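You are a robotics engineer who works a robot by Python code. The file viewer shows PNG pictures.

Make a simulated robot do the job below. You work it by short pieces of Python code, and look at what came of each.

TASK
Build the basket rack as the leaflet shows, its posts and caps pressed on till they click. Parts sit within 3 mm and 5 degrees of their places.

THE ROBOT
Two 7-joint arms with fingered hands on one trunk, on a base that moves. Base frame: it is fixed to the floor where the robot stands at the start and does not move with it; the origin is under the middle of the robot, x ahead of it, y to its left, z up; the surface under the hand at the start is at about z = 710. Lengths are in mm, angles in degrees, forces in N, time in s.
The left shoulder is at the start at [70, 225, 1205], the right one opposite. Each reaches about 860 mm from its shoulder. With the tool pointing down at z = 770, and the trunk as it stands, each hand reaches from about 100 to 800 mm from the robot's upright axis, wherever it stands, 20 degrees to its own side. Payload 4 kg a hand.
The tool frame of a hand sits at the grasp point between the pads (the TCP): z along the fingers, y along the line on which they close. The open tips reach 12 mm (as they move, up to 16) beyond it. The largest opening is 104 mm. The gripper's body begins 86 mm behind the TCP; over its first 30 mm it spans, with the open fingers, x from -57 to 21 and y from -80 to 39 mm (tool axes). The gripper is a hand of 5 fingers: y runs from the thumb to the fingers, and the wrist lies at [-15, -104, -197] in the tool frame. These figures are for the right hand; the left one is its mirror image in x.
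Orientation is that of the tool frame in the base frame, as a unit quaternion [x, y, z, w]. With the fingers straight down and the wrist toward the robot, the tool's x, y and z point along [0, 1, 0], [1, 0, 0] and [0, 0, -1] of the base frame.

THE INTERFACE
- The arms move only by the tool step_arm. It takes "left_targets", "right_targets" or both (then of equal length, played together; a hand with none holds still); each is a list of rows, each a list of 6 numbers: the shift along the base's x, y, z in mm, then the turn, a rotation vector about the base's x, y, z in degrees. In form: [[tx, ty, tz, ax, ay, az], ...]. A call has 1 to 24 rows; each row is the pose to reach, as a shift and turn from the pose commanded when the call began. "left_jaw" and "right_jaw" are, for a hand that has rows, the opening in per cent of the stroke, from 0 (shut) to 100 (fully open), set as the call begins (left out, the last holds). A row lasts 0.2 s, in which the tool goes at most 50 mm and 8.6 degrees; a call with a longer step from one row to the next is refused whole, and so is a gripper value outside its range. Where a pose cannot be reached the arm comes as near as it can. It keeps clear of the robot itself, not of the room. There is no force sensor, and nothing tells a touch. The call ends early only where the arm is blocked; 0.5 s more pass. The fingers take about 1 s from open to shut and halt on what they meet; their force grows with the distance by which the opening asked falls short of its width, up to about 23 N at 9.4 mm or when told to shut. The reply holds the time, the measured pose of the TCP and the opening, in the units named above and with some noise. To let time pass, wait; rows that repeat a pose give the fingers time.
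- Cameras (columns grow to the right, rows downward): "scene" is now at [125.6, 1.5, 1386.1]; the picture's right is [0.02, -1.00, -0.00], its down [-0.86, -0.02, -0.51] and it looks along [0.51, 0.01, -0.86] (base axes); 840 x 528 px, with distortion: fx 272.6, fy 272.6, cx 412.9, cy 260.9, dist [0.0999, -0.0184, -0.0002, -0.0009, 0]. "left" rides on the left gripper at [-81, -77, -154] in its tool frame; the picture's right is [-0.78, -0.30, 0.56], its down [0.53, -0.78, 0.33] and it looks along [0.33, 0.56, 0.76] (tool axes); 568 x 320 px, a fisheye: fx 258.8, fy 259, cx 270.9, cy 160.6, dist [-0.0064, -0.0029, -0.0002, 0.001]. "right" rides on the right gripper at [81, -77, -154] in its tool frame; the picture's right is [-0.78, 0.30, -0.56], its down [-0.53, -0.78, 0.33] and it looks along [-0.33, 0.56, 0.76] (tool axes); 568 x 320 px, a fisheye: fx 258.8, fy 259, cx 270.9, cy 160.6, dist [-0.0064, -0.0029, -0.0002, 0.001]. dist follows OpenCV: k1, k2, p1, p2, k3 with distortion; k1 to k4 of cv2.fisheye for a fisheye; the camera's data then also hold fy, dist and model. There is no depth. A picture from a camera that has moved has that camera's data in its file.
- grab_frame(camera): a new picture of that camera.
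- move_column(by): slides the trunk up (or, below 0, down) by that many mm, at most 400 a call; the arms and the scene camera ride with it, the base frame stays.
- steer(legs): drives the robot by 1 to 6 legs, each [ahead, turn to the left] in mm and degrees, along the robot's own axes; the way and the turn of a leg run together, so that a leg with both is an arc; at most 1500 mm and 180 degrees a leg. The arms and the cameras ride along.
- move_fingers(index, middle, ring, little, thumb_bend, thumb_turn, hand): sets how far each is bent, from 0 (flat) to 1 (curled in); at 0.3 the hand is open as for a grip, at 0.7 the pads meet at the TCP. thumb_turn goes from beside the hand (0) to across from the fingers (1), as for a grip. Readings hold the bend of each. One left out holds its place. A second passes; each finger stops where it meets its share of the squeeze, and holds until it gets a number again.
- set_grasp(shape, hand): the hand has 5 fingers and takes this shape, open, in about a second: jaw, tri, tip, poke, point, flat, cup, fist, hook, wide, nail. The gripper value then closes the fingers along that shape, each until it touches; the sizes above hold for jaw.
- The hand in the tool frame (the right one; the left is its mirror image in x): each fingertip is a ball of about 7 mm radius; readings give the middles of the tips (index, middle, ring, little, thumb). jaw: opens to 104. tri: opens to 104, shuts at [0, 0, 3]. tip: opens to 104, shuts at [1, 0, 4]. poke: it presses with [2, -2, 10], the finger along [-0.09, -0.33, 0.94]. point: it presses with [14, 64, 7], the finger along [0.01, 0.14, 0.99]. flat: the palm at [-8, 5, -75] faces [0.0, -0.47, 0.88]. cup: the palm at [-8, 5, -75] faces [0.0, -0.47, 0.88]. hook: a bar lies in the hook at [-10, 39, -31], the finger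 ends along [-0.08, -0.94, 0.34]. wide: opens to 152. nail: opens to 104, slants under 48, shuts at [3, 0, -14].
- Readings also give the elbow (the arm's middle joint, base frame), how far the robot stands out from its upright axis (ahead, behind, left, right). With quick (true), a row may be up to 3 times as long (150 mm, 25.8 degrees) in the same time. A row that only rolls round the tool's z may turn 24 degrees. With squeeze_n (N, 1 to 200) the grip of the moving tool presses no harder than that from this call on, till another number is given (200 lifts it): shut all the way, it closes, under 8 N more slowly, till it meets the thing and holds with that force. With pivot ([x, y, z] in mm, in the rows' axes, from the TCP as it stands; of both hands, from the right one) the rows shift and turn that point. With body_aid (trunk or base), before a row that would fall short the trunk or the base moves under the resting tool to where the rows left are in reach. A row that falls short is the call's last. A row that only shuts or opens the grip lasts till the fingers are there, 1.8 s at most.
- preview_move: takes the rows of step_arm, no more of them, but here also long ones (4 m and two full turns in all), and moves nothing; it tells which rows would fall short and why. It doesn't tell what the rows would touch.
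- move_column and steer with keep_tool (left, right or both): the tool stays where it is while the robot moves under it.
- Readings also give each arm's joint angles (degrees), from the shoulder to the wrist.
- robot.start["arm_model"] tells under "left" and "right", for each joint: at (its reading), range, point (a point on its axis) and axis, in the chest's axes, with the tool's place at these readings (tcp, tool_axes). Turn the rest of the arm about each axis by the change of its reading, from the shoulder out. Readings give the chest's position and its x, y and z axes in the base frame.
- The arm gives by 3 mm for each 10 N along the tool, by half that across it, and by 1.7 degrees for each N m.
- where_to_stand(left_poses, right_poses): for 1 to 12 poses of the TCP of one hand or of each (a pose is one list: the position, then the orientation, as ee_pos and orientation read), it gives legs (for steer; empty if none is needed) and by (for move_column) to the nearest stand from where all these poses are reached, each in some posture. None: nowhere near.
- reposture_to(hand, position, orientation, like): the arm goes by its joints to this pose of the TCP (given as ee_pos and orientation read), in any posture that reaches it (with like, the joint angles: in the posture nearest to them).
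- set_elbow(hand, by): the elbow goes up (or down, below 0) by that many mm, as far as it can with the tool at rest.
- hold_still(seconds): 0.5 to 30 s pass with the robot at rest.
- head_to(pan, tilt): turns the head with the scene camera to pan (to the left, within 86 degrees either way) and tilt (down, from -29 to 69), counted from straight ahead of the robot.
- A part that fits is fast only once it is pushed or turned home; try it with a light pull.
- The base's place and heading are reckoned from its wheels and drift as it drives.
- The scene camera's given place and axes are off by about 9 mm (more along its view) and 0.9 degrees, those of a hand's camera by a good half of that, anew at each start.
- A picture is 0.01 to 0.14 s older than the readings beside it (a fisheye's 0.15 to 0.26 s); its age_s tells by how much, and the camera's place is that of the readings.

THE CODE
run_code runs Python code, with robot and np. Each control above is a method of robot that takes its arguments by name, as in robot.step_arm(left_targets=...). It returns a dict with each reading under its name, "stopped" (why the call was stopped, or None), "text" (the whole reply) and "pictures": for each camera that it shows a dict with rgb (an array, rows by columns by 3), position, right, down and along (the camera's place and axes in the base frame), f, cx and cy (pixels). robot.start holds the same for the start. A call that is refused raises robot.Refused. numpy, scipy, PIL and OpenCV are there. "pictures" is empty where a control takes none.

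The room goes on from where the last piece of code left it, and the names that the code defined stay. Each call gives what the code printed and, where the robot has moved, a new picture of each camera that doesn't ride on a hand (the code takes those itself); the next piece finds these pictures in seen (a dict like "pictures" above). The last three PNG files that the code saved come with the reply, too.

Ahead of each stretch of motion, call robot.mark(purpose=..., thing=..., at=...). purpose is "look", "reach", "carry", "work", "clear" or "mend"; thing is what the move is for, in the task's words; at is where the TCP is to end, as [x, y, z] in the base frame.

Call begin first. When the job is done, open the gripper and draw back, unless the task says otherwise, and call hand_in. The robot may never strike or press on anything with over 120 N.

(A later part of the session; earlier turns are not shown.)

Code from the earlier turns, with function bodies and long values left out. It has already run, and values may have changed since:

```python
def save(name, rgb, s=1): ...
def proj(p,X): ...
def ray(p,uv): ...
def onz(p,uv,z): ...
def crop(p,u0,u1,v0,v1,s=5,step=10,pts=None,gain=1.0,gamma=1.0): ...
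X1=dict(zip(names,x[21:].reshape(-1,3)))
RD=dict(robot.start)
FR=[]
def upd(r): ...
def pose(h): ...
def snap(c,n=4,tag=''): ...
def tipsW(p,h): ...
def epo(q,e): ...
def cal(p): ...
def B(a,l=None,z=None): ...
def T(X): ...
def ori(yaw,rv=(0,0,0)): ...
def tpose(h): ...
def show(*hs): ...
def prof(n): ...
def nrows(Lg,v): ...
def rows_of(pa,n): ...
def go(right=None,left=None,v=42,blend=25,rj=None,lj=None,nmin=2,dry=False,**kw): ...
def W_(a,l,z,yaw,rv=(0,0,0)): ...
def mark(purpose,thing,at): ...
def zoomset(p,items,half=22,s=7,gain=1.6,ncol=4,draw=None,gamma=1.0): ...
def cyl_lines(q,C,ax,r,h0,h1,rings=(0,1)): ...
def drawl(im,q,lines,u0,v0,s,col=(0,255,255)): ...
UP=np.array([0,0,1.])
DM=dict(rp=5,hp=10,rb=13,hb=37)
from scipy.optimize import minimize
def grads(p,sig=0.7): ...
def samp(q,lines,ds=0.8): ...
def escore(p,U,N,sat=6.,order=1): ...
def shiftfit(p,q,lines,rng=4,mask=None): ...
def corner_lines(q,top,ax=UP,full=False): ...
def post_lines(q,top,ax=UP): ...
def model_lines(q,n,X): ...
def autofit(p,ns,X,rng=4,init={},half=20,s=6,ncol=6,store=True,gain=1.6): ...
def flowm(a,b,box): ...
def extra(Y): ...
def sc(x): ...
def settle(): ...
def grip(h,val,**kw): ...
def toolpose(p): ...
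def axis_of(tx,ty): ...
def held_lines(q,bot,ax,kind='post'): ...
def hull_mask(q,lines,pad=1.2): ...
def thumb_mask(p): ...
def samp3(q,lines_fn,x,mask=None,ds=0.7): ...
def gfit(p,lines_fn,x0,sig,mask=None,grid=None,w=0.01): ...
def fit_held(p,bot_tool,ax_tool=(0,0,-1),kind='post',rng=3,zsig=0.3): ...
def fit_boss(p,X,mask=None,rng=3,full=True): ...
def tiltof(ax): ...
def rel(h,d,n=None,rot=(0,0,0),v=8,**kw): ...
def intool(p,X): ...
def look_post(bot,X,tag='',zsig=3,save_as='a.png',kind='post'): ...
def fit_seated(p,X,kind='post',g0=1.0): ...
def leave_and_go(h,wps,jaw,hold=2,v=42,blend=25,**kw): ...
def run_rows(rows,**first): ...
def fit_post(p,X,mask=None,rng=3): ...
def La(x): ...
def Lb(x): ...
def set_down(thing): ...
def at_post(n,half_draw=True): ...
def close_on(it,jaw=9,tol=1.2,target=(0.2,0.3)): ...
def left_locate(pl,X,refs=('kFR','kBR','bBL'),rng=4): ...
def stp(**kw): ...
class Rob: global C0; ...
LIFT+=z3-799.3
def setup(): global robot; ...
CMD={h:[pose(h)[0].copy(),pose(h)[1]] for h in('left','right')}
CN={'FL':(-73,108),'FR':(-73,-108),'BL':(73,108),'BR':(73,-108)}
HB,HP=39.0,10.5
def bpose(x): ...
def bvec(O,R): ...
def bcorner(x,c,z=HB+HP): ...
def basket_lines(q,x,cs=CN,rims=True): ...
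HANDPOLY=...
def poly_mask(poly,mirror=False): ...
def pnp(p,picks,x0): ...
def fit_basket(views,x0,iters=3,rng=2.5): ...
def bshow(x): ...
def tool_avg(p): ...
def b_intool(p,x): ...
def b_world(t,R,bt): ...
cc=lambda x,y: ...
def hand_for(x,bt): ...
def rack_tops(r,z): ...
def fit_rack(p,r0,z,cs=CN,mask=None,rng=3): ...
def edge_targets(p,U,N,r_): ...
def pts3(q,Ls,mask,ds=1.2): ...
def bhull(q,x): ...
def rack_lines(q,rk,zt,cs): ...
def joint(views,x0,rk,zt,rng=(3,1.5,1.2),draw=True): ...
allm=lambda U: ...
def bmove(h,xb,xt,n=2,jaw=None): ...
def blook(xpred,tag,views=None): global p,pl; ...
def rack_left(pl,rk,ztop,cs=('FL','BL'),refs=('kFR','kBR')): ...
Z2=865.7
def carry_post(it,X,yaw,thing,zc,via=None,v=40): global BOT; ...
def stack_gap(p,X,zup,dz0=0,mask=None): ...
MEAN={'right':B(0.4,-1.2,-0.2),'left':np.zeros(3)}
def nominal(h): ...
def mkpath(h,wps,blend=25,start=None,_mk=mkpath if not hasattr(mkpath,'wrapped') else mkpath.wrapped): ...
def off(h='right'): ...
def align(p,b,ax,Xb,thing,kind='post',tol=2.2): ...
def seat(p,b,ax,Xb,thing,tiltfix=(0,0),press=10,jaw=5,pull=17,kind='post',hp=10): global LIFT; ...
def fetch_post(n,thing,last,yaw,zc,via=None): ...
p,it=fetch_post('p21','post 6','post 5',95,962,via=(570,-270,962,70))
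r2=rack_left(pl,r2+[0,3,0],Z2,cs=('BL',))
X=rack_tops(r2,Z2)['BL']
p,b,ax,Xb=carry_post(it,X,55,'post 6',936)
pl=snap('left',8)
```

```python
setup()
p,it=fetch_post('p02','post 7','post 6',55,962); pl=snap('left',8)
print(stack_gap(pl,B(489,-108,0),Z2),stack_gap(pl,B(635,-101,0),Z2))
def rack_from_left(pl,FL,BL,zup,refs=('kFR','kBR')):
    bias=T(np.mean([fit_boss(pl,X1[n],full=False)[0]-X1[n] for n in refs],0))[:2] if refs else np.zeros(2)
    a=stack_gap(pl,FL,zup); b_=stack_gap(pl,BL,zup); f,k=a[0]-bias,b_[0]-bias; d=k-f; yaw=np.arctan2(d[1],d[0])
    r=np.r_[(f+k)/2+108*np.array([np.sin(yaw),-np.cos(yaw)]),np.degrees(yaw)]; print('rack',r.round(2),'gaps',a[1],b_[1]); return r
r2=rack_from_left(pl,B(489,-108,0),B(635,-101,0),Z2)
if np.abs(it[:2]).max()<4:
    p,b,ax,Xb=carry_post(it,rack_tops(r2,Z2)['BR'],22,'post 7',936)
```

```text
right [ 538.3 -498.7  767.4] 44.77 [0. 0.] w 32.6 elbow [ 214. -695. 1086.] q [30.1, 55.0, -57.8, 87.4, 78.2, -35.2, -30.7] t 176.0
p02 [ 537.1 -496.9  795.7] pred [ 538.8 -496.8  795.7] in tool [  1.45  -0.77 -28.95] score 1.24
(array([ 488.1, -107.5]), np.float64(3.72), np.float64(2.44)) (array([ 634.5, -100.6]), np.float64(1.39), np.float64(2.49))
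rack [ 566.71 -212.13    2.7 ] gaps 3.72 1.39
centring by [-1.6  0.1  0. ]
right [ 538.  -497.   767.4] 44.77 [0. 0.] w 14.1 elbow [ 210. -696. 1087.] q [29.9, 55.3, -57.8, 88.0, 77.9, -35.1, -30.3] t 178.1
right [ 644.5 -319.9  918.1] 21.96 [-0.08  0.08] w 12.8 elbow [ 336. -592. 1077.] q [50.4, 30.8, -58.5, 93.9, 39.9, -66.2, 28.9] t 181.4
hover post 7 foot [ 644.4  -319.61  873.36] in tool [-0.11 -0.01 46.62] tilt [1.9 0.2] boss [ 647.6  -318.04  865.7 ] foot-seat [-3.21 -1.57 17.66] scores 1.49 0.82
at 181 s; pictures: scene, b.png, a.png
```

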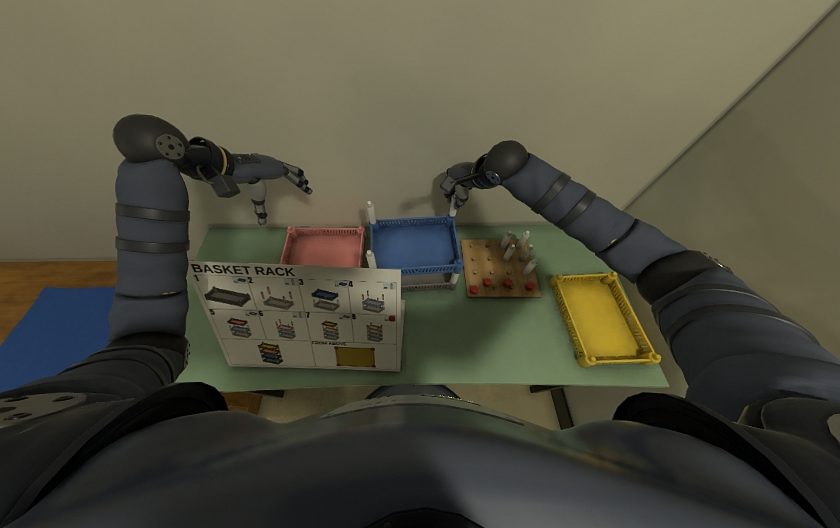

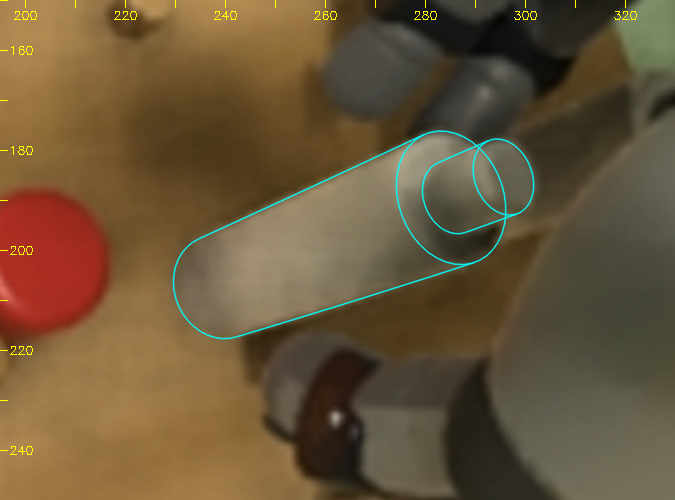

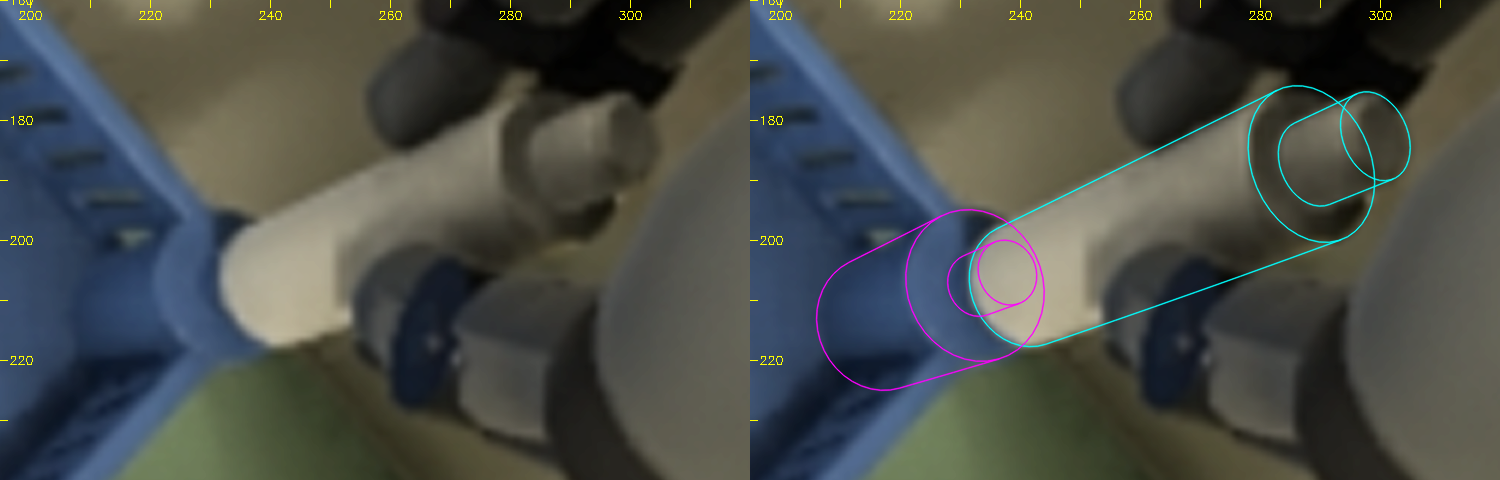

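```python
setup()
p,b,ax,Xb=align(p,b,ax,Xb,'post 7'); tl=tiltof(ax)
if np.linalg.norm((Xb-b)[:2])<2.2: ok=seat(p,b,ax,Xb,'post 7',tiltfix=tl*0.5)
show('right'); pl=snap('left',8); print(stack_gap(pl,B(488,-108,0),Z2),stack_gap(pl,B(634,-101,0),Z2))
```

```text
aligned foot [ 646.3  -316.98  869.92] in tool [ 0.99 -0.74 46.6 ] tilt [ 3.4 -0.6] boss [ 646.46 -317.1   865.7 ] foot-seat [-0.15  0.12 14.22] scores 1.45 0.80
lowered: above seat by 1.4 off [-2.1  0.7  2.1]
pressed: above seat by 0.9 w 12.6 off [-0.9  1.1 11.6]
lift 6.1 gap 0.97 score 2.59 [ 648.2 -318.5    0. ] off [-1.5 -0.5  0.1]
right [ 644.5 -318.3  909.1] 22.08 [ 1.78 -0.33] w 11.7 elbow [ 336. -591. 1074.] q [49.7, 31.0, -59.9, 93.8, 37.5, -63.9, 29.9] t 187.3
(array([ 489.2, -110.5]), np.float64(4.46), np.float64(2.38)) (array([ 635.4, -102.2]), np.float64(4.15), np.float64(2.42))
at 187 s; pictures: scene, b.png, a.png
```

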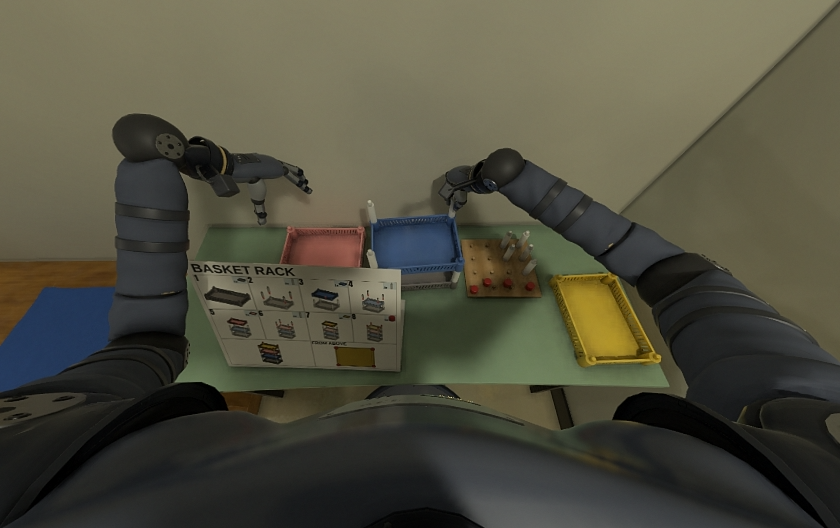

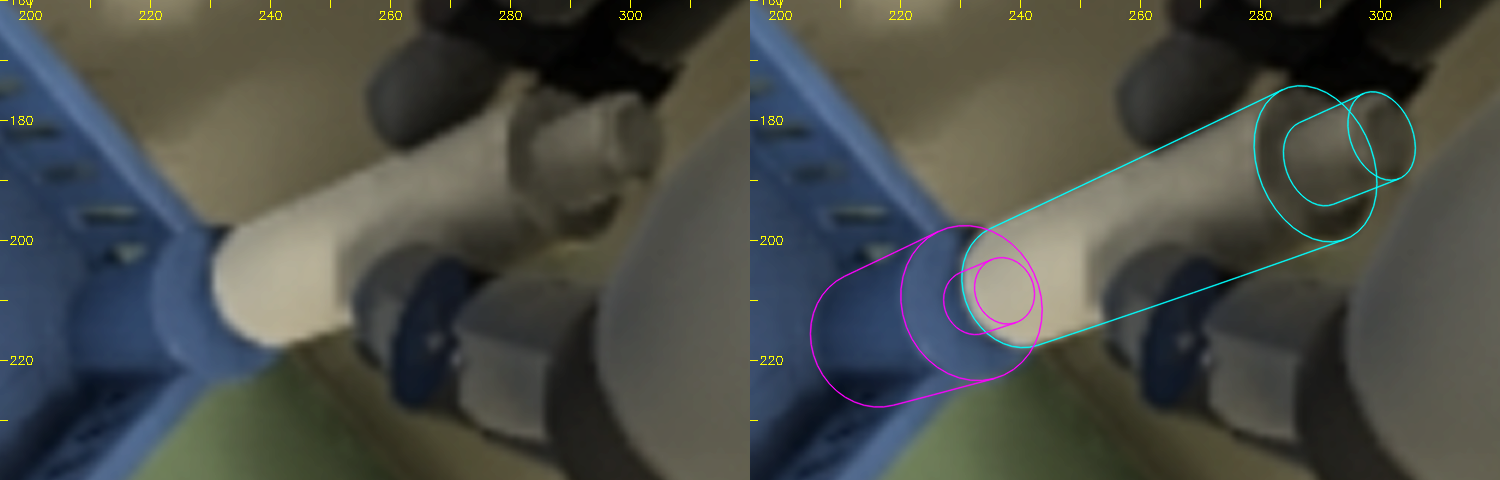

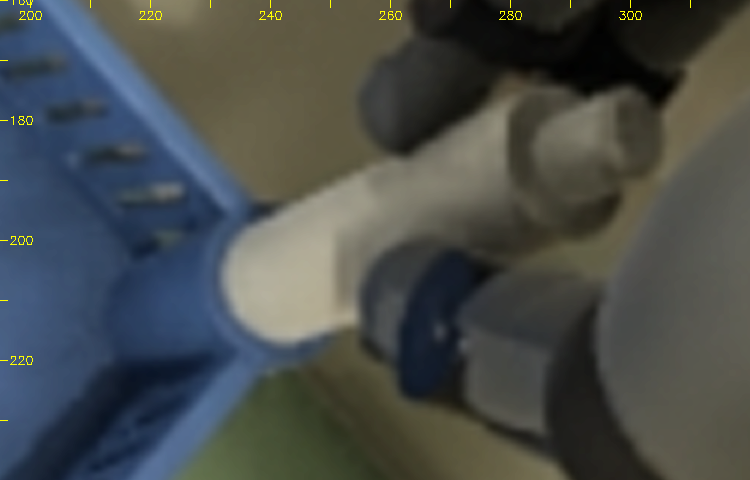

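```python
setup()
p,it=fetch_post('p12','post 8','post 7',22,962); pl=snap('left',8)
r2=rack_from_left(pl,B(489,-109,0),B(635,-101,0),Z2)
save('c.png',np.hstack([crop(f,320,480,40,170,4.5,gain=1.5) for f in (FR[66],pl)]))
if np.abs(it[:2]).max()<4:
    p,b,ax,Xb=carry_post(it,rack_tops([r2[0]+.5,r2[1],3.3],Z2)['FR'],45,'post 8',936)
```

```text
right [ 586.7 -495.8  768.4] 45.13 [-0.16 -0.03] w 34.7 elbow [ 242. -666. 1064.] q [33.8, 47.6, -54.0, 77.1, 80.4, -41.0, -37.6] t 192.8
p12 [ 587.2 -497.6  795.7] pred [ 586.5 -497.4  795.7] in tool [ -1.66  -0.36 -26.48] score 1.17
rack [ 569.61 -214.68    3.57] gaps 1.49 2.8
centring by [ 0.9 -1.8  0. ]
right [ 587.9 -498.2  768.7] 45.13 [-0.06 -0.1 ] w 12.5 elbow [ 242. -667. 1065.] q [33.9, 47.5, -53.9, 76.7, 80.8, -41.2, -38.2] t 194.7
right [ 503.  -326.2  921.4] 45.13 [-0.16 -0.03] w 10.8 elbow [ 263. -667. 1084.] q [40.7, 47.0, -57.6, 119.9, 49.9, -63.0, 15.1] t 198.1
hover post 8 foot [ 501.48 -327.91  872.44] in tool [-0.15 -0.81 48.99] tilt [1.6 2.1] boss [ 502.64 -328.84  865.7 ] foot-seat [-1.16  0.93 16.74] scores 1.46 0.98
at 198 s; pictures: scene, b.png, c.png, a.png
```

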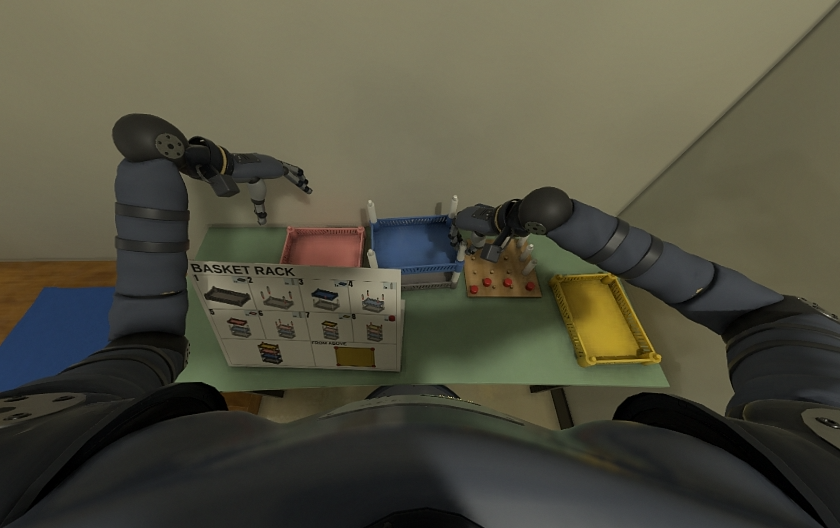

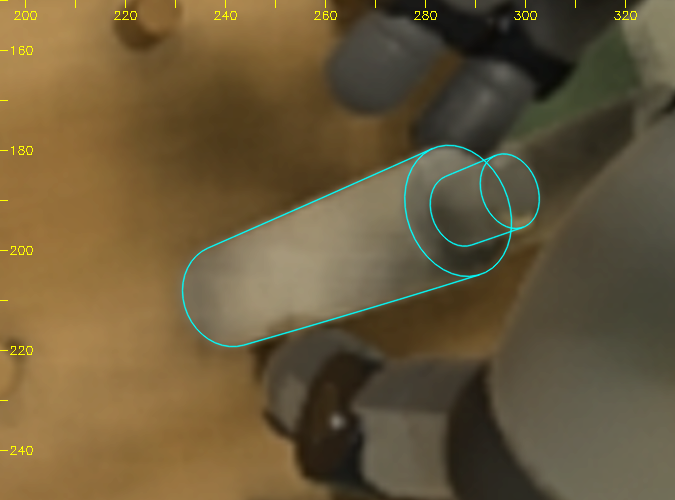

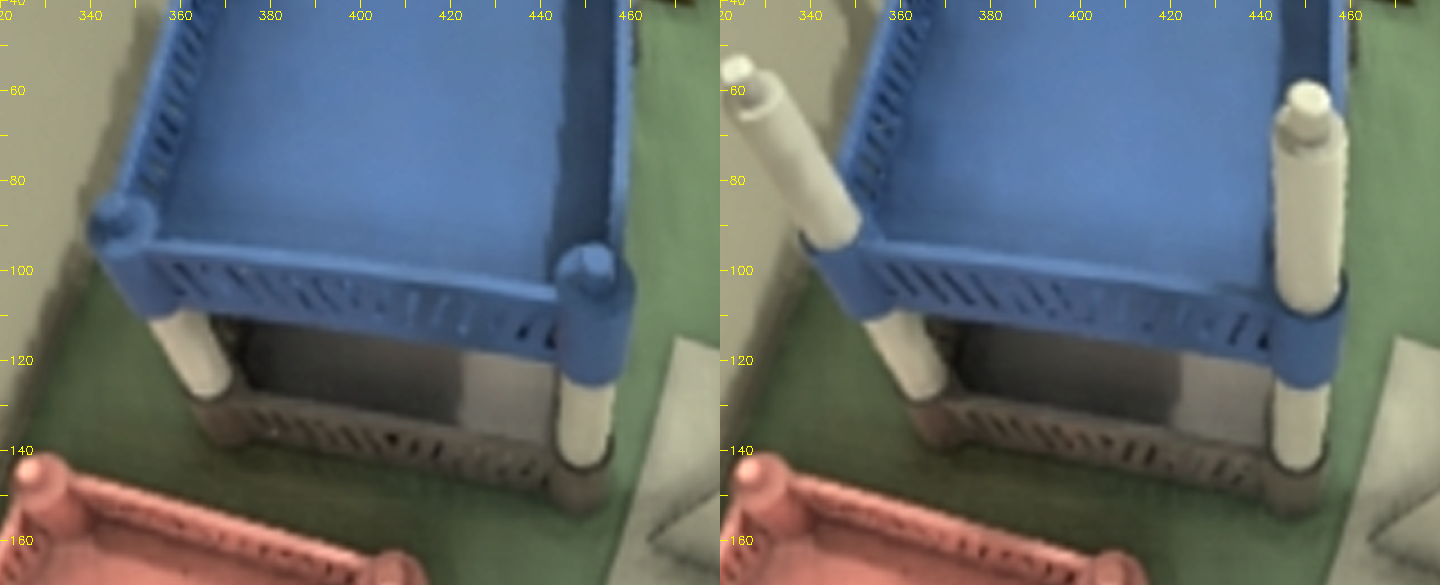

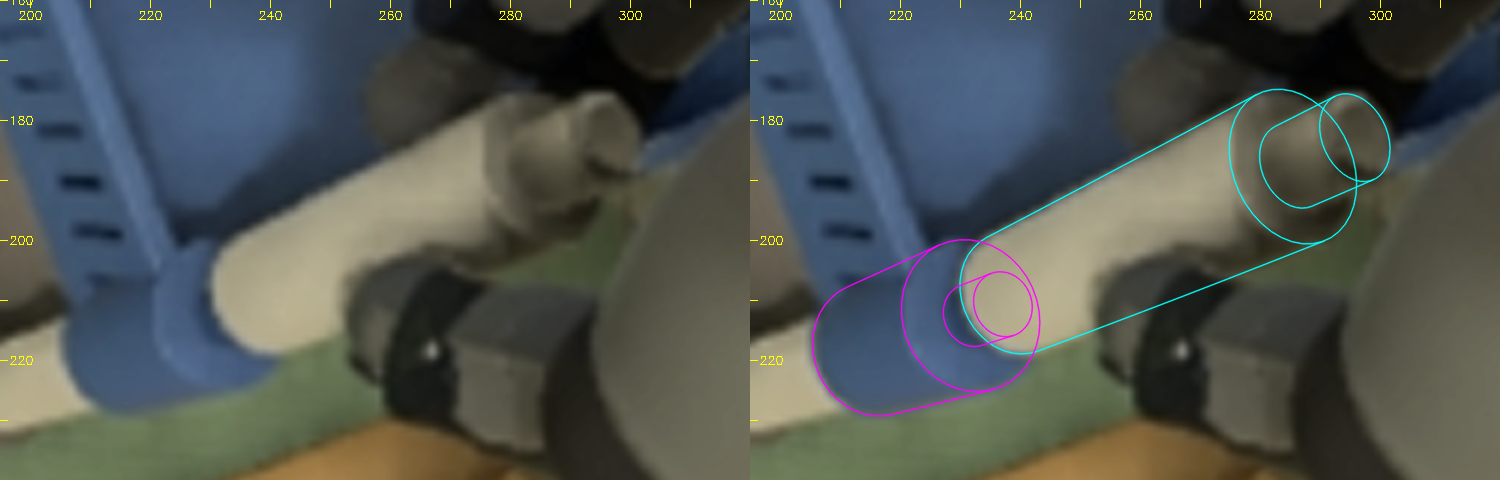

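```python
setup()
ok=seat(p,b,ax,Xb,'post 8',tiltfix=(0.8,1.7)); show()
pl=snap('left',8); print(stack_gap(pl,B(489,-110,0),Z2),stack_gap(pl,B(635,-102,0),Z2))
print(stack_gap(FR[-2],Xb,Z2,mask=thumb_mask(FR[-2])))
save('b.png',crop(FR[-2],150,300,160,260,6,gain=1.5))
```

```text
lowered: above seat by 0.4 off [-0.6  1.6  0.1]
pressed: above seat by -0.4 w 10.5 off [-0.4  0.6  9.3]
lift 5.9 gap 1.17 score 2.83 [ 503.8 -328.8    0. ] off [ 0.  -1.7 -0.1]
left [579.2  70.8 985.9] -39.91 [ 0.03 -0.11] w 103.8 elbow [ 259.  193. 1003.] q [22.4, 32.0, 1.9, 108.1, 53.7, -94.4, -21.3] t 202.6
right [ 503.7 -330.5  910.2] 45.12 [0.48 1.75] w 9.9 elbow [ 255. -671. 1082.] q [39.4, 48.5, -58.4, 118.8, 50.1, -58.1, 14.1] t 202.6
(array([ 489.2, -112.1]), np.float64(4.39), np.float64(2.44)) (array([ 635.3, -102.5]), np.float64(3.33), np.float64(2.42))
(array([ 502.5, -328.6]), np.float64(7.27), np.float64(2.38))
at 203 s; pictures: scene, a.png, b.png
```

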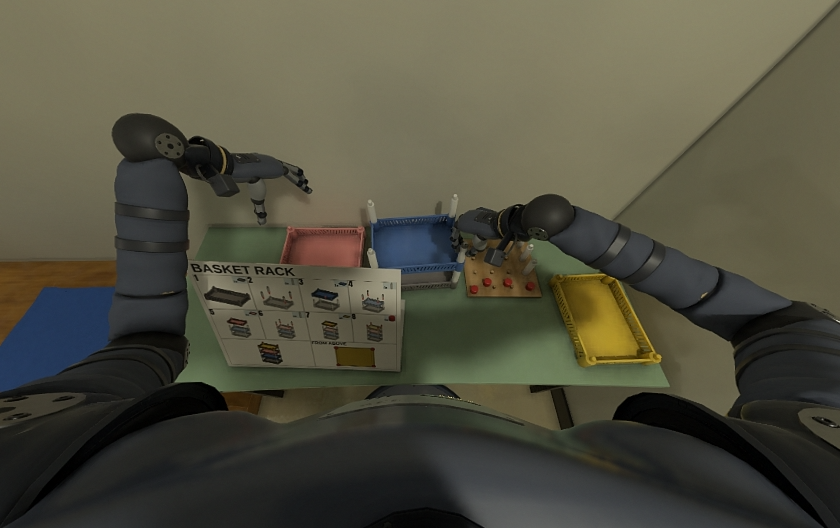

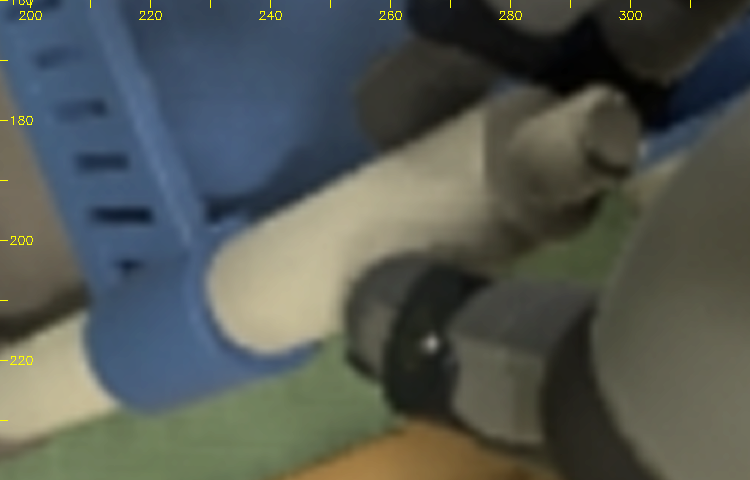

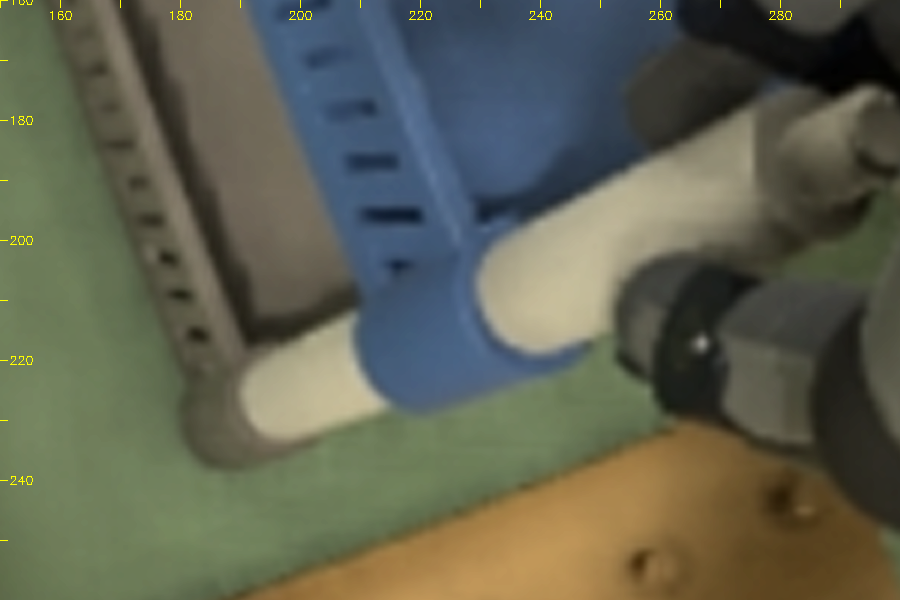

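```python
f=FR[50]; q=cal(f); rp_=T(np.r_[RD['robot x, y, heading'][:2],0]); print('robot',rp_,RD['robot x, y, heading'])
rim=np.array([(66,290),(100,190),(300,100),(400,130),(440,185),(100,410),(190,480)])/2.5
for z in(100,200,250,300,350):
    P_=T(onz(q,rim,z)); print(z,np.linalg.norm(P_[:,:2]-rp_[:2],axis=1).round(0),(T(onz(q,np.array([(190,288),(286,187),(120,230)])/2.5,z))-rp_)[:,:2].round(0).tolist())
def hit_a(q,uv,a):
    d=T(ray(q,uv)[0]); o=T(q['position']); return o+d*(a-o[0])/d[0]
im=crop(f,0,200,0,140,4,gain=2.5)
for dx,col in((60,(0,255,255)),(100,(255,0,255))):
  for dy in(-80,80):
    Lw=B(np.stack([np.full(20,rp_[0]+dx),np.full(20,rp_[1]+dy),np.linspace(250,750,20)],1)); drawl(im,q,[Lw],0,0,4,col); print(dx,dy,proj(q,Lw[[0,10,15,19]]).round(0).tolist())
save('a.png',im)
for n in('kFL','kFR','kBL','kBR','leafTR','leafBR','foot'): print(n,T(X1[n]).round(1))
ps=snap('scene',6); qs=cal(ps); print('leaf TL',T(onz(qs,(190.5,262.5),978)).round(0),'TR',T(onz(qs,(401,269),978)).round(0),'BL',T(onz(qs,(227,364.5),718)).round(0))
save('b.png',crop(ps,170,420,240,390,5,gain=1.3))
```

```text
robot [  49.01123623 -203.87483592    0.        ] [123.3, -169.6, 20.4]
100 [314. 360. 415. 422. 377. 264. 237.] [[-123.0, -23.0], [-115.0, 198.0], [-279.0, -17.0]]
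200 [274. 292. 318. 331. 302. 258. 252.] [[-82.0, -59.0], [-75.0, 135.0], [-219.0, -54.0]]
250 [257. 260. 270. 287. 266. 257. 261.] [[-61.0, -77.0], [-55.0, 104.0], [-189.0, -73.0]]
300 [244. 232. 222. 243. 233. 259. 269.] [[-41.0, -95.0], [-34.0, 73.0], [-160.0, -91.0]]
350 [234. 207. 174. 201. 203. 262. 278.] [[-20.0, -114.0], [-14.0, 42.0], [-130.0, -110.0]]
60 -80 [[107.0, 139.0], [111.0, 84.0], [119.0, 35.0], [134.0, -21.0]]
60 80 [[138.0, 99.0], [157.0, 39.0], [175.0, -6.0], [198.0, -50.0]]
100 -80 [[118.0, 146.0], [127.0, 94.0], [139.0, 48.0], [157.0, -8.0]]
100 80 [[148.0, 106.0], [170.0, 48.0], [191.0, 5.0], [216.0, -39.0]]
kFL [542.7 171.  760.7]
kFR [541.1 -44.9 760.8]
kBL [688.8 170.  760.8]
kBR [687.2 -45.9 760.8]
leafTR [ 418.1 -182.9  975.4]
leafBR [ 267.  -171.   716.7]
foot [ 459.6 -185.1  713.5]
leaf TL [441. 217. 978.] TR [ 418. -185.  978.] BL [301. 252. 718.]
at 203 s; pictures: a.png, b.png
```

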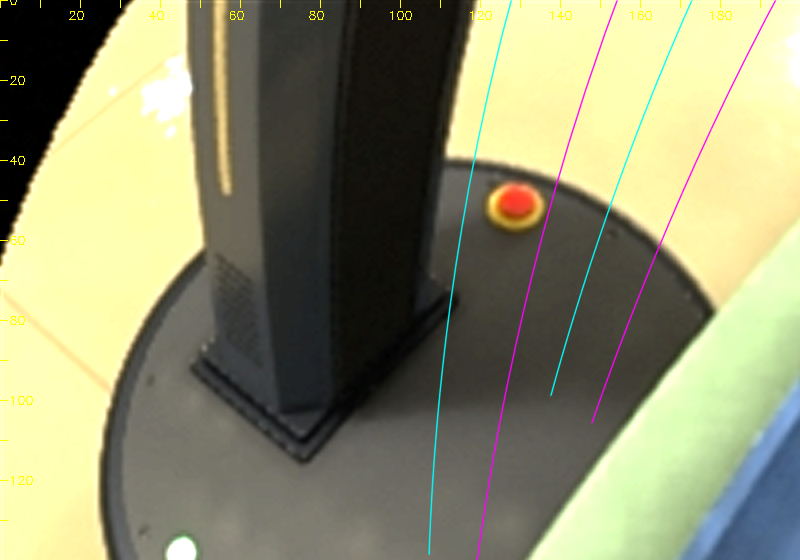

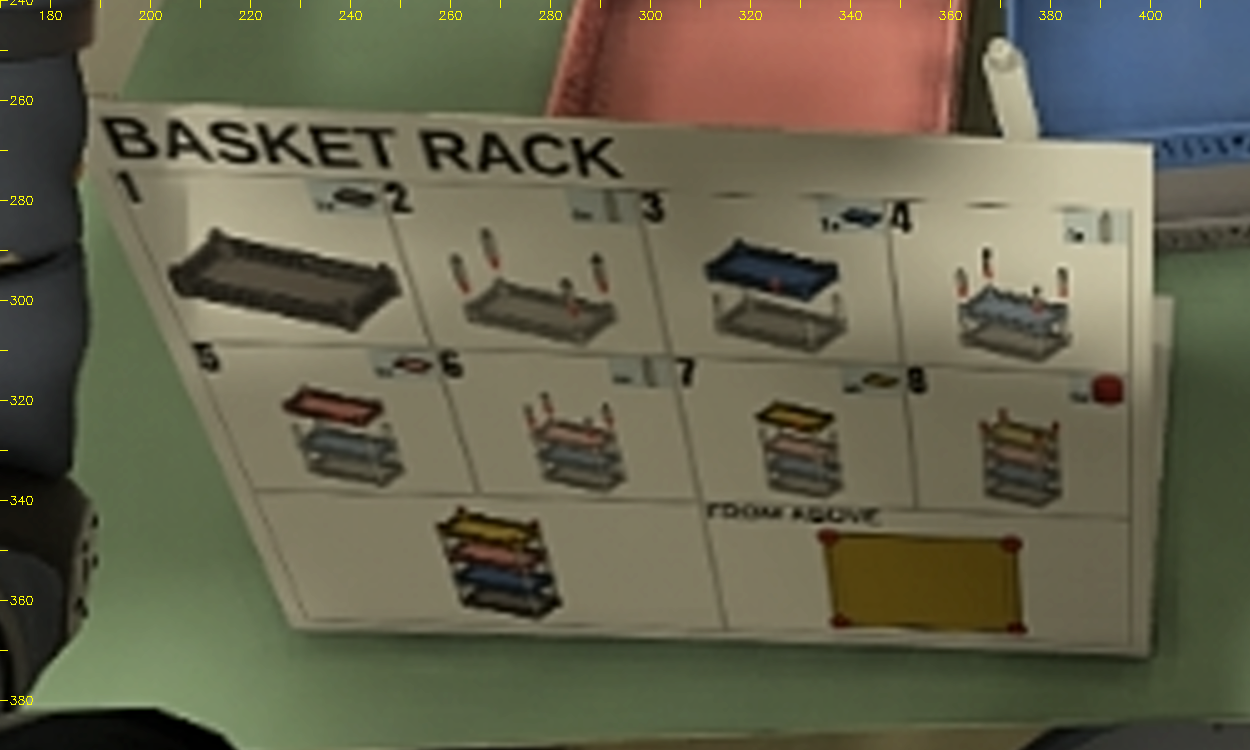

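```python
setup()
set_down('post 8'); c=tpose('right')[0]
mark('clear','post 8',[600,-455,965])
leave_and_go('right',[W_(c[0],c[1],966,45),W_(600,-455,965,50)],32,v=40,blend=14); settle()
pb=snap('right',8,'park before drive'); plb=snap('left',8,'before drive'); show()
mark('reach','pink basket',[616,176,731])
r=upd(robot.steer(legs=[[100,0]],keep_tool='both')); print(RD['robot x, y, heading']); show()
r=upd(robot.move_column(by=60,keep_tool='both')); settle(); show(); print(RD['chest position'])
p=snap('right',8,'park after drive'); pl=snap('left',8,'after drive')
print(flowm(pb['rgb'],p['rgb'],(60,280,0,300)),flowm(plb['rgb'],pl['rgb'],(320,480,20,310)))
save('a.png',crop(p,40,440,0,320,3,gain=1.4,step=20)); save('b.png',crop(pl,260,568,0,320,3,gain=1.4,step=20))
```

```text
left [579.1  70.7 985.8] -39.91 [ 0.03 -0.11] w 103.8 elbow [ 259.  193. 1003.] q [22.3, 32.0, 1.9, 108.1, 53.7, -94.4, -21.3] t 207.6
right [ 600.1 -457.7  966.7] 49.67 [-0.1   0.06] w 31.5 elbow [ 271. -690. 1131.] q [50.3, 53.2, -50.6, 96.2, 80.5, -62.7, -20.8] t 207.6
[215.4, -133.2, 20.6]
left [578.9  72.4 985.3] -39.65 [ 0.14 -0.08] w 103.8 elbow [275. 206. 984.] q [4.5, 33.7, 14.0, 127.6, 58.5, -97.5, -17.4] t 210.4
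right [ 600.1 -454.7  967.6] 50.36 [0.16 0.04] w 31.5 elbow [ 303. -736. 1157.] q [40.0, 67.9, -48.6, 118.1, 78.8, -55.8, -11.0] t 210.4
left [580.1  72.7 985.8] -39.75 [0. 0.] w 103.8 elbow [ 241.  189. 1030.] q [-2.6, 30.3, 12.7, 123.8, 53.6, -89.0, -24.4] t 212.4
right [ 600.6 -454.8  966.5] 50.36 [0.16 0.04] w 31.5 elbow [ 298. -730. 1199.] q [34.6, 65.5, -51.9, 113.9, 74.0, -49.1, -13.8] t 212.4
[216.8, -131.8, 1315.1]
[0.   1.41] [ 0.38 -0.87]
at 212 s; pictures: scene, a.png, b.png
```

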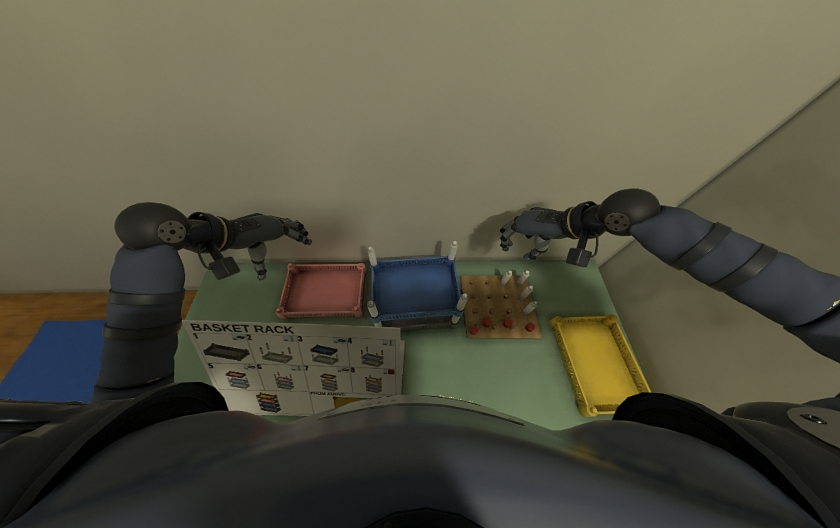

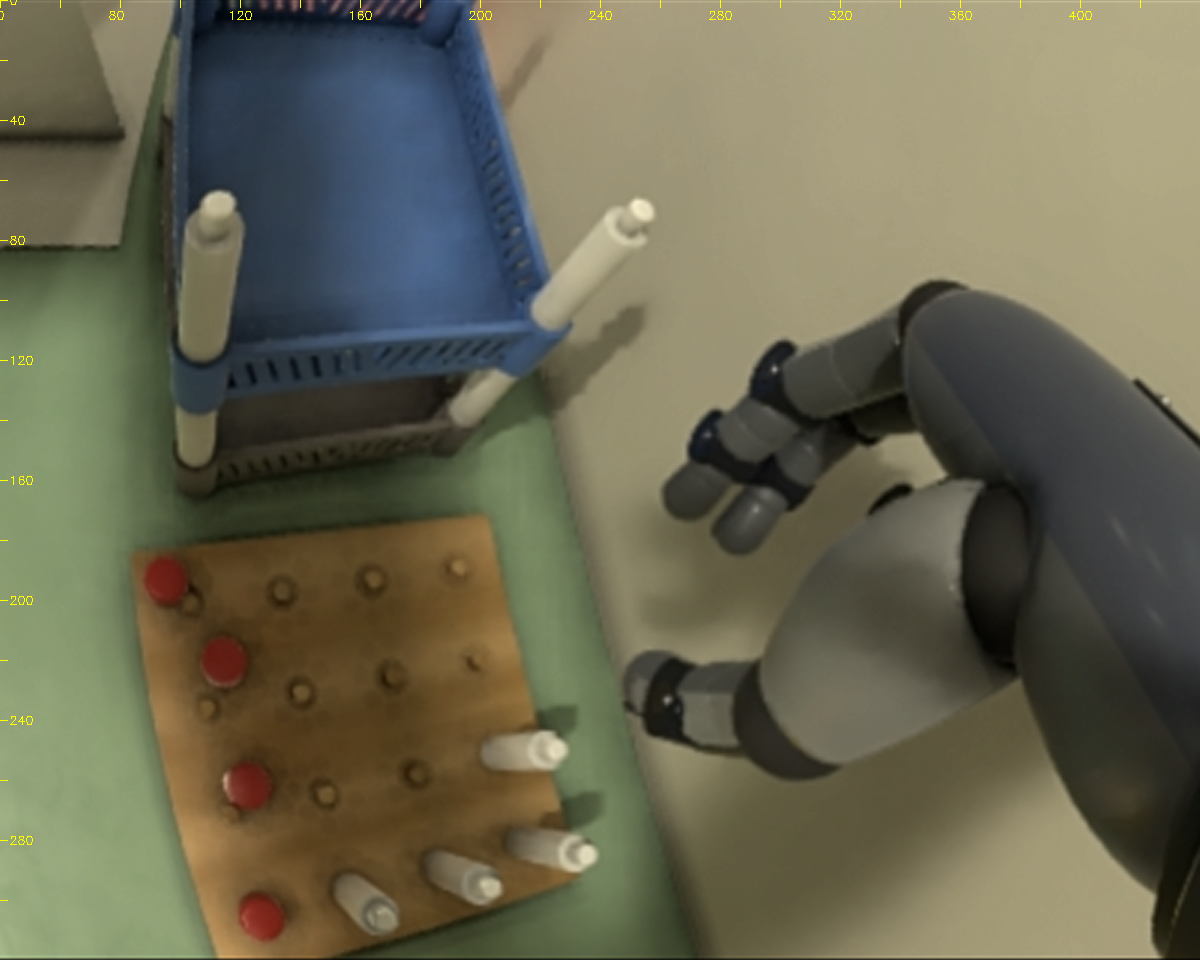

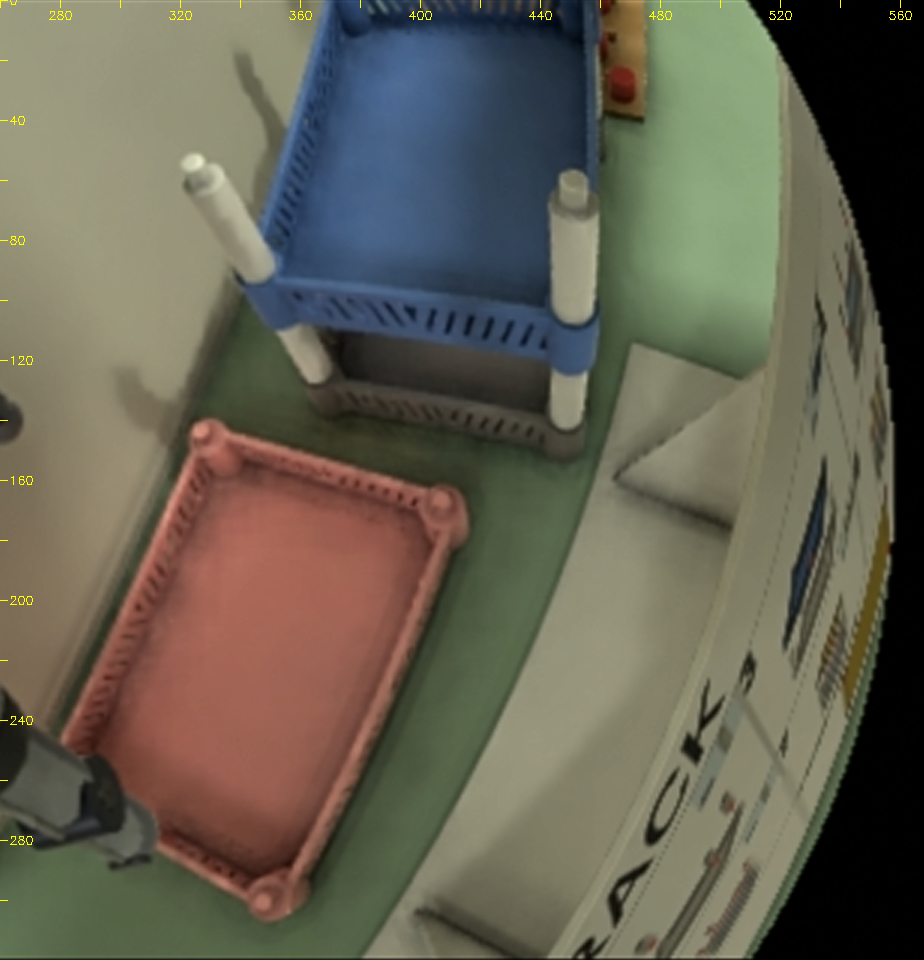

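```python
setup()
print('drift L',[T(fit_boss(pl,X1[n],full=False)[0]-X1[n]).round(1).tolist() for n in('kFR','kBR','kFL')])
print('before L',[T(fit_boss(plb,X1[n],full=False)[0]-X1[n]).round(1).tolist() for n in('kFR','kBR','kFL')])
for f in(pb,p): print('R',[T(fit_post(f,X1[n])[0]-X1[n]).round(1).tolist() for n in('p22','p03','p13','p23')])
ZT2=931.5
for f,cs in((plb,['FL','BL']),(pl,['FL','BL']),(pb,['FR','BR']),(p,['FR','BR'])): r_,s_=fit_rack(f,r2,ZT2,cs); print(f['cam'],r_.round(2),round(s_,2))
for h in('left','right'): CMD[h]=[pose(h)[0]-MEAN[h],pose(h)[1]]
def seg_dist(P0,P1,Q0,Q1):
    t=np.linspace(0,1,60)[:,None]; A=P0+(P1-P0)*t; Bq=Q0+(Q1-Q0)*t; return np.sqrt(((A[:,None]-Bq[None])**2).sum(-1)).min()
def wrist(h): t,R=pose(h); return T(t+R.apply([-15 if h=='right' else 15,-104,-197]))
def leafgap(h): return round(seg_dist(T(RD[h+'_elbow']),wrist(h),np.array([418,-185,977.]),np.array([442,228,977.])))
upd(robot.set_elbow(hand='left',by=230)); show('left')
mark('reach','pink basket',[616,176,731])
go(left=[W_(610,176,900,-95.4)],lj=35,v=36); show('left'); print('forearm axis to leaflet edge',leafgap('left'))
go(left=[W_(616,176,731,-95.6)],dry=True);
```

```text
drift L [[0.3, -0.5, 0.0], [-0.3, 0.3, 0.0], [-0.7, 0.9, 0.0]]
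before L [[-0.1, 0.3, 0.0], [-0.3, -0.0, 0.0], [-0.4, 1.6, 0.0]]
R [[-0.8, 0.4, 0.0], [0.2, 0.6, 0.0], [0.3, 0.1, 0.0], [0.1, -0.2, 0.0]]
R [[-0.4, -0.3, 0.0], [0.5, -1.1, 0.0], [0.7, -0.9, 0.0], [0.4, -1.4, 0.0]]
left [ 570.65 -216.19    3.98] 1.36
left [ 571.46 -216.33    4.08] 1.38
right [ 571.22 -215.4     3.59] 1.32
right [ 571.16 -215.43    3.47] 1.33
left [579.9  72.8 985.5] -39.65 [0. 0.] w 103.8 elbow [ 275.  339. 1258.] q [19.3, 81.2, -41.1, 123.9, 67.9, -40.2, 4.5] t 214.6
left [607.7 175.  899.8] -95.48 [ 0. -0.] w 35.7 elbow [ 334.  299. 1176.] q [30.0, 61.8, -41.7, 76.1, 106.0, -78.2, -96.5] t 217.3
forearm axis to leaflet edge 175
7 rows: every row is in reach
left fingertips at the last pose, as now bent (base frame): [[503.0, 372.0, 727.0], [519.0, 377.0, 727.0], [534.0, 381.0, 731.0], [550.0, 383.0, 743.0], [493.0, 423.0, 728.0]]
at 217 s; pictures: scene
```

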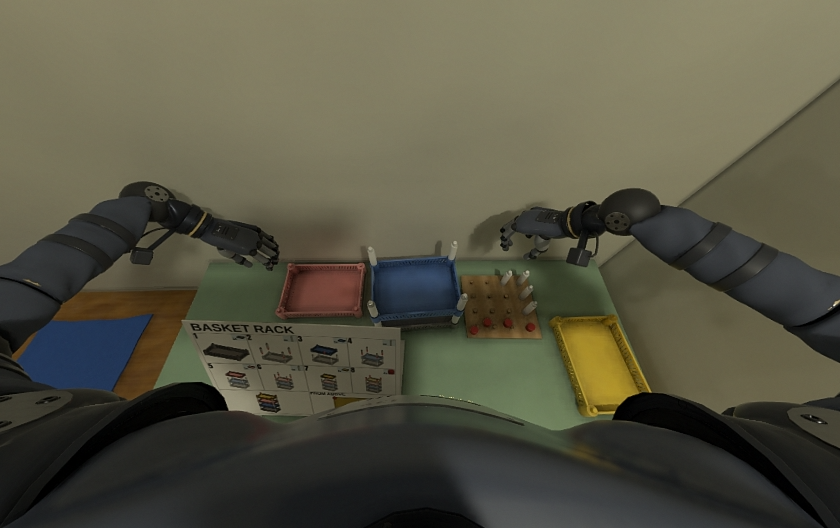

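```python
setup()
go(left=[W_(615.5,176.5,785,-95.6)],v=30); settle(); show('left'); print('forearm axis to leaflet edge',leafgap('left'),'off',off('left').round(1))
pl=snap('left',8,'over pink')
hmL=poly_mask(HANDPOLY,True)
xk0=np.array([615,62.5,711.2,0,0,-0.4]); xk,rms=fit_basket([(pl,hmL,['FL','FR','BR'])],xk0,rng=4); bshow(xk)
Xf,_=fit_boss(pl,X1['kFL']); print(T(Xf).round(1),T(X1['kFL']).round(1))
q=cal(pl); im=crop(pl,100,480,0,320,3,gain=1.3,step=20); drawl(im,q,basket_lines(q,xk),100,0,3); save('a.png',im)
```

```text
left [617.2 175.8 783.7] -95.48 [ 0. -0.] w 35.7 elbow [ 368.  249. 1125.] q [30.6, 47.8, -45.3, 52.6, 101.9, -74.6, -111.7] t 219.4
forearm axis to leaflet edge 102 off [ 1.7 -0.7 -1.3]
centre [615.5  59.9 709.4] tilt [-0.65 -0.81] yaw -0.17 {'FL': [542.9, 168.1, 707.1], 'FR': [542.2, -47.9, 709.6], 'BL': [688.9, 167.7, 709.2], 'BR': [688.2, -48.3, 711.6]}
[542.  170.7 760.7] [542.7 171.  760.7]
at 219 s; pictures: scene, a.png
```

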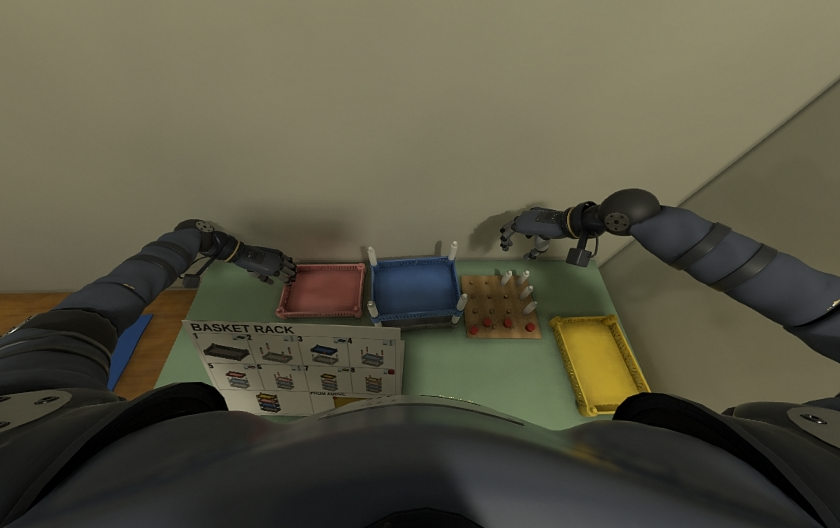

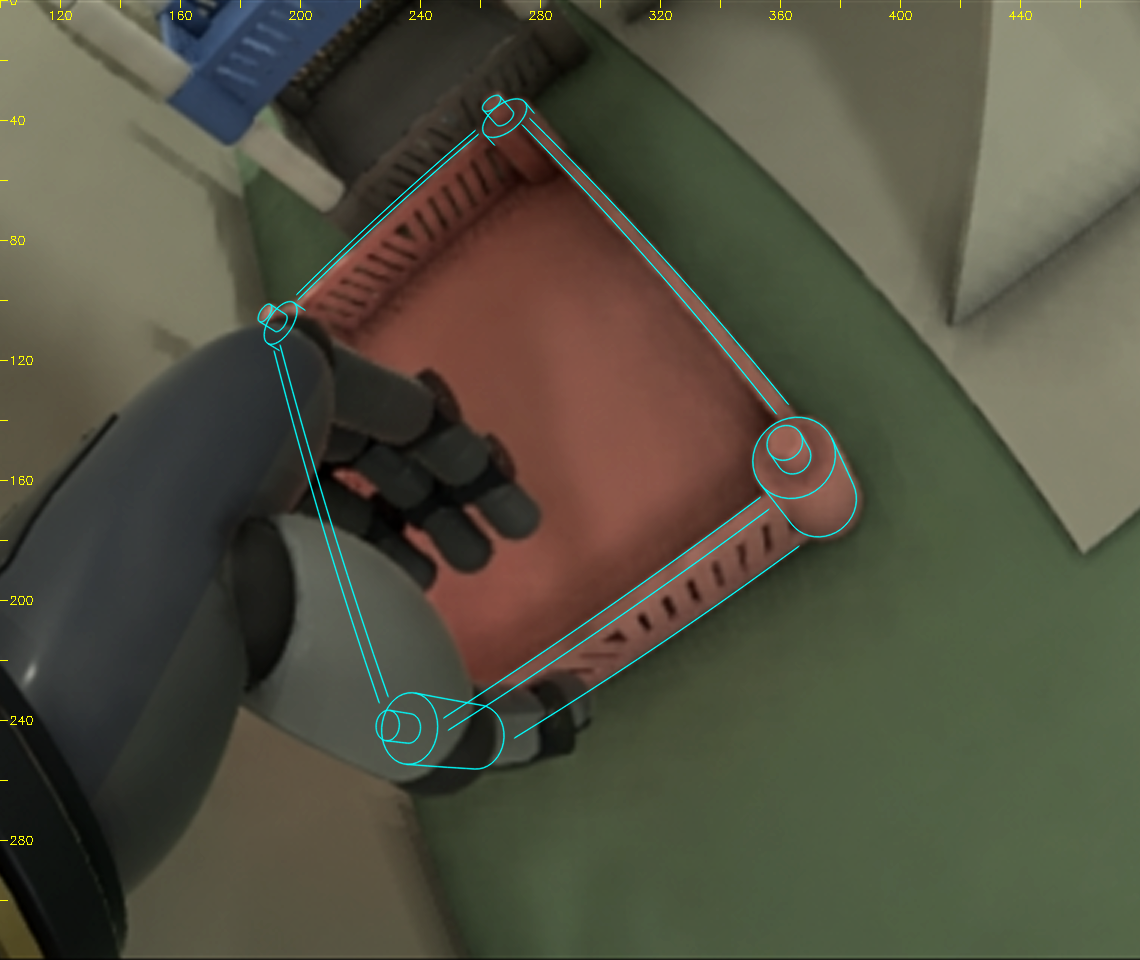

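```python
setup()
upd(robot.set_elbow(hand='left',by=55)); show('left'); print(leafgap('left'))
go(left=[W_(615.5,176.0,755,-95.6)],v=20); print(leafgap('left'))
if leafgap('left')>88:
    go(left=[W_(615.5,176.0,731,-95.6)],v=20); show('left'); print(leafgap('left'))
    grip('left',0); settle(); show('left'); print(RD['left_fingertips'])
    pl=snap('left',8,'pink gripped'); xk,rms=fit_basket([(pl,hmL,CN)],xk0,rng=5,iters=4); bshow(xk)
    q=cal(pl); im=crop(pl,100,480,0,320,3,gain=1.3,step=20); drawl(im,q,basket_lines(q,xk),100,0,3); save('a.png',im)
```

```text
left [617.1 175.4 783.4] -95.25 [ 0. -0.] w 35.7 elbow [ 400.  263. 1174.] q [49.1, 53.2, -87.0, 52.8, 131.3, -62.4, -118.1] t 220.8
134
117
left [615.6 174.7 732.1] -95.71 [-0.06  0.25] w 35.7 elbow [ 413.  222. 1134.] q [44.5, 43.3, -83.9, 35.8, 132.1, -65.1, -126.6] t 222.4
99
left [616.3 173.7 732.5] -95.82 [-0.03  0.36] w 0.0 elbow [ 414.  223. 1137.] q [44.5, 43.3, -83.9, 35.8, 132.1, -65.1, -126.6] t 224.6
[[-8.2, 5.0, 3.7], [10.8, 4.5, 2.7], [27.0, 1.1, 1.0], [41.6, 2.0, -11.0], [-2.3, -7.1, 3.5]]
centre [616.8  60.4 710.5] tilt [0.23 0.57] yaw 1.76 {'FL': [540.6, 166.1, 711.7], 'FR': [547.2, -49.8, 710.8], 'BL': [686.5, 170.6, 710.3], 'BR': [693.1, -45.3, 709.3]}
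at 225 s; pictures: scene, a.png
```

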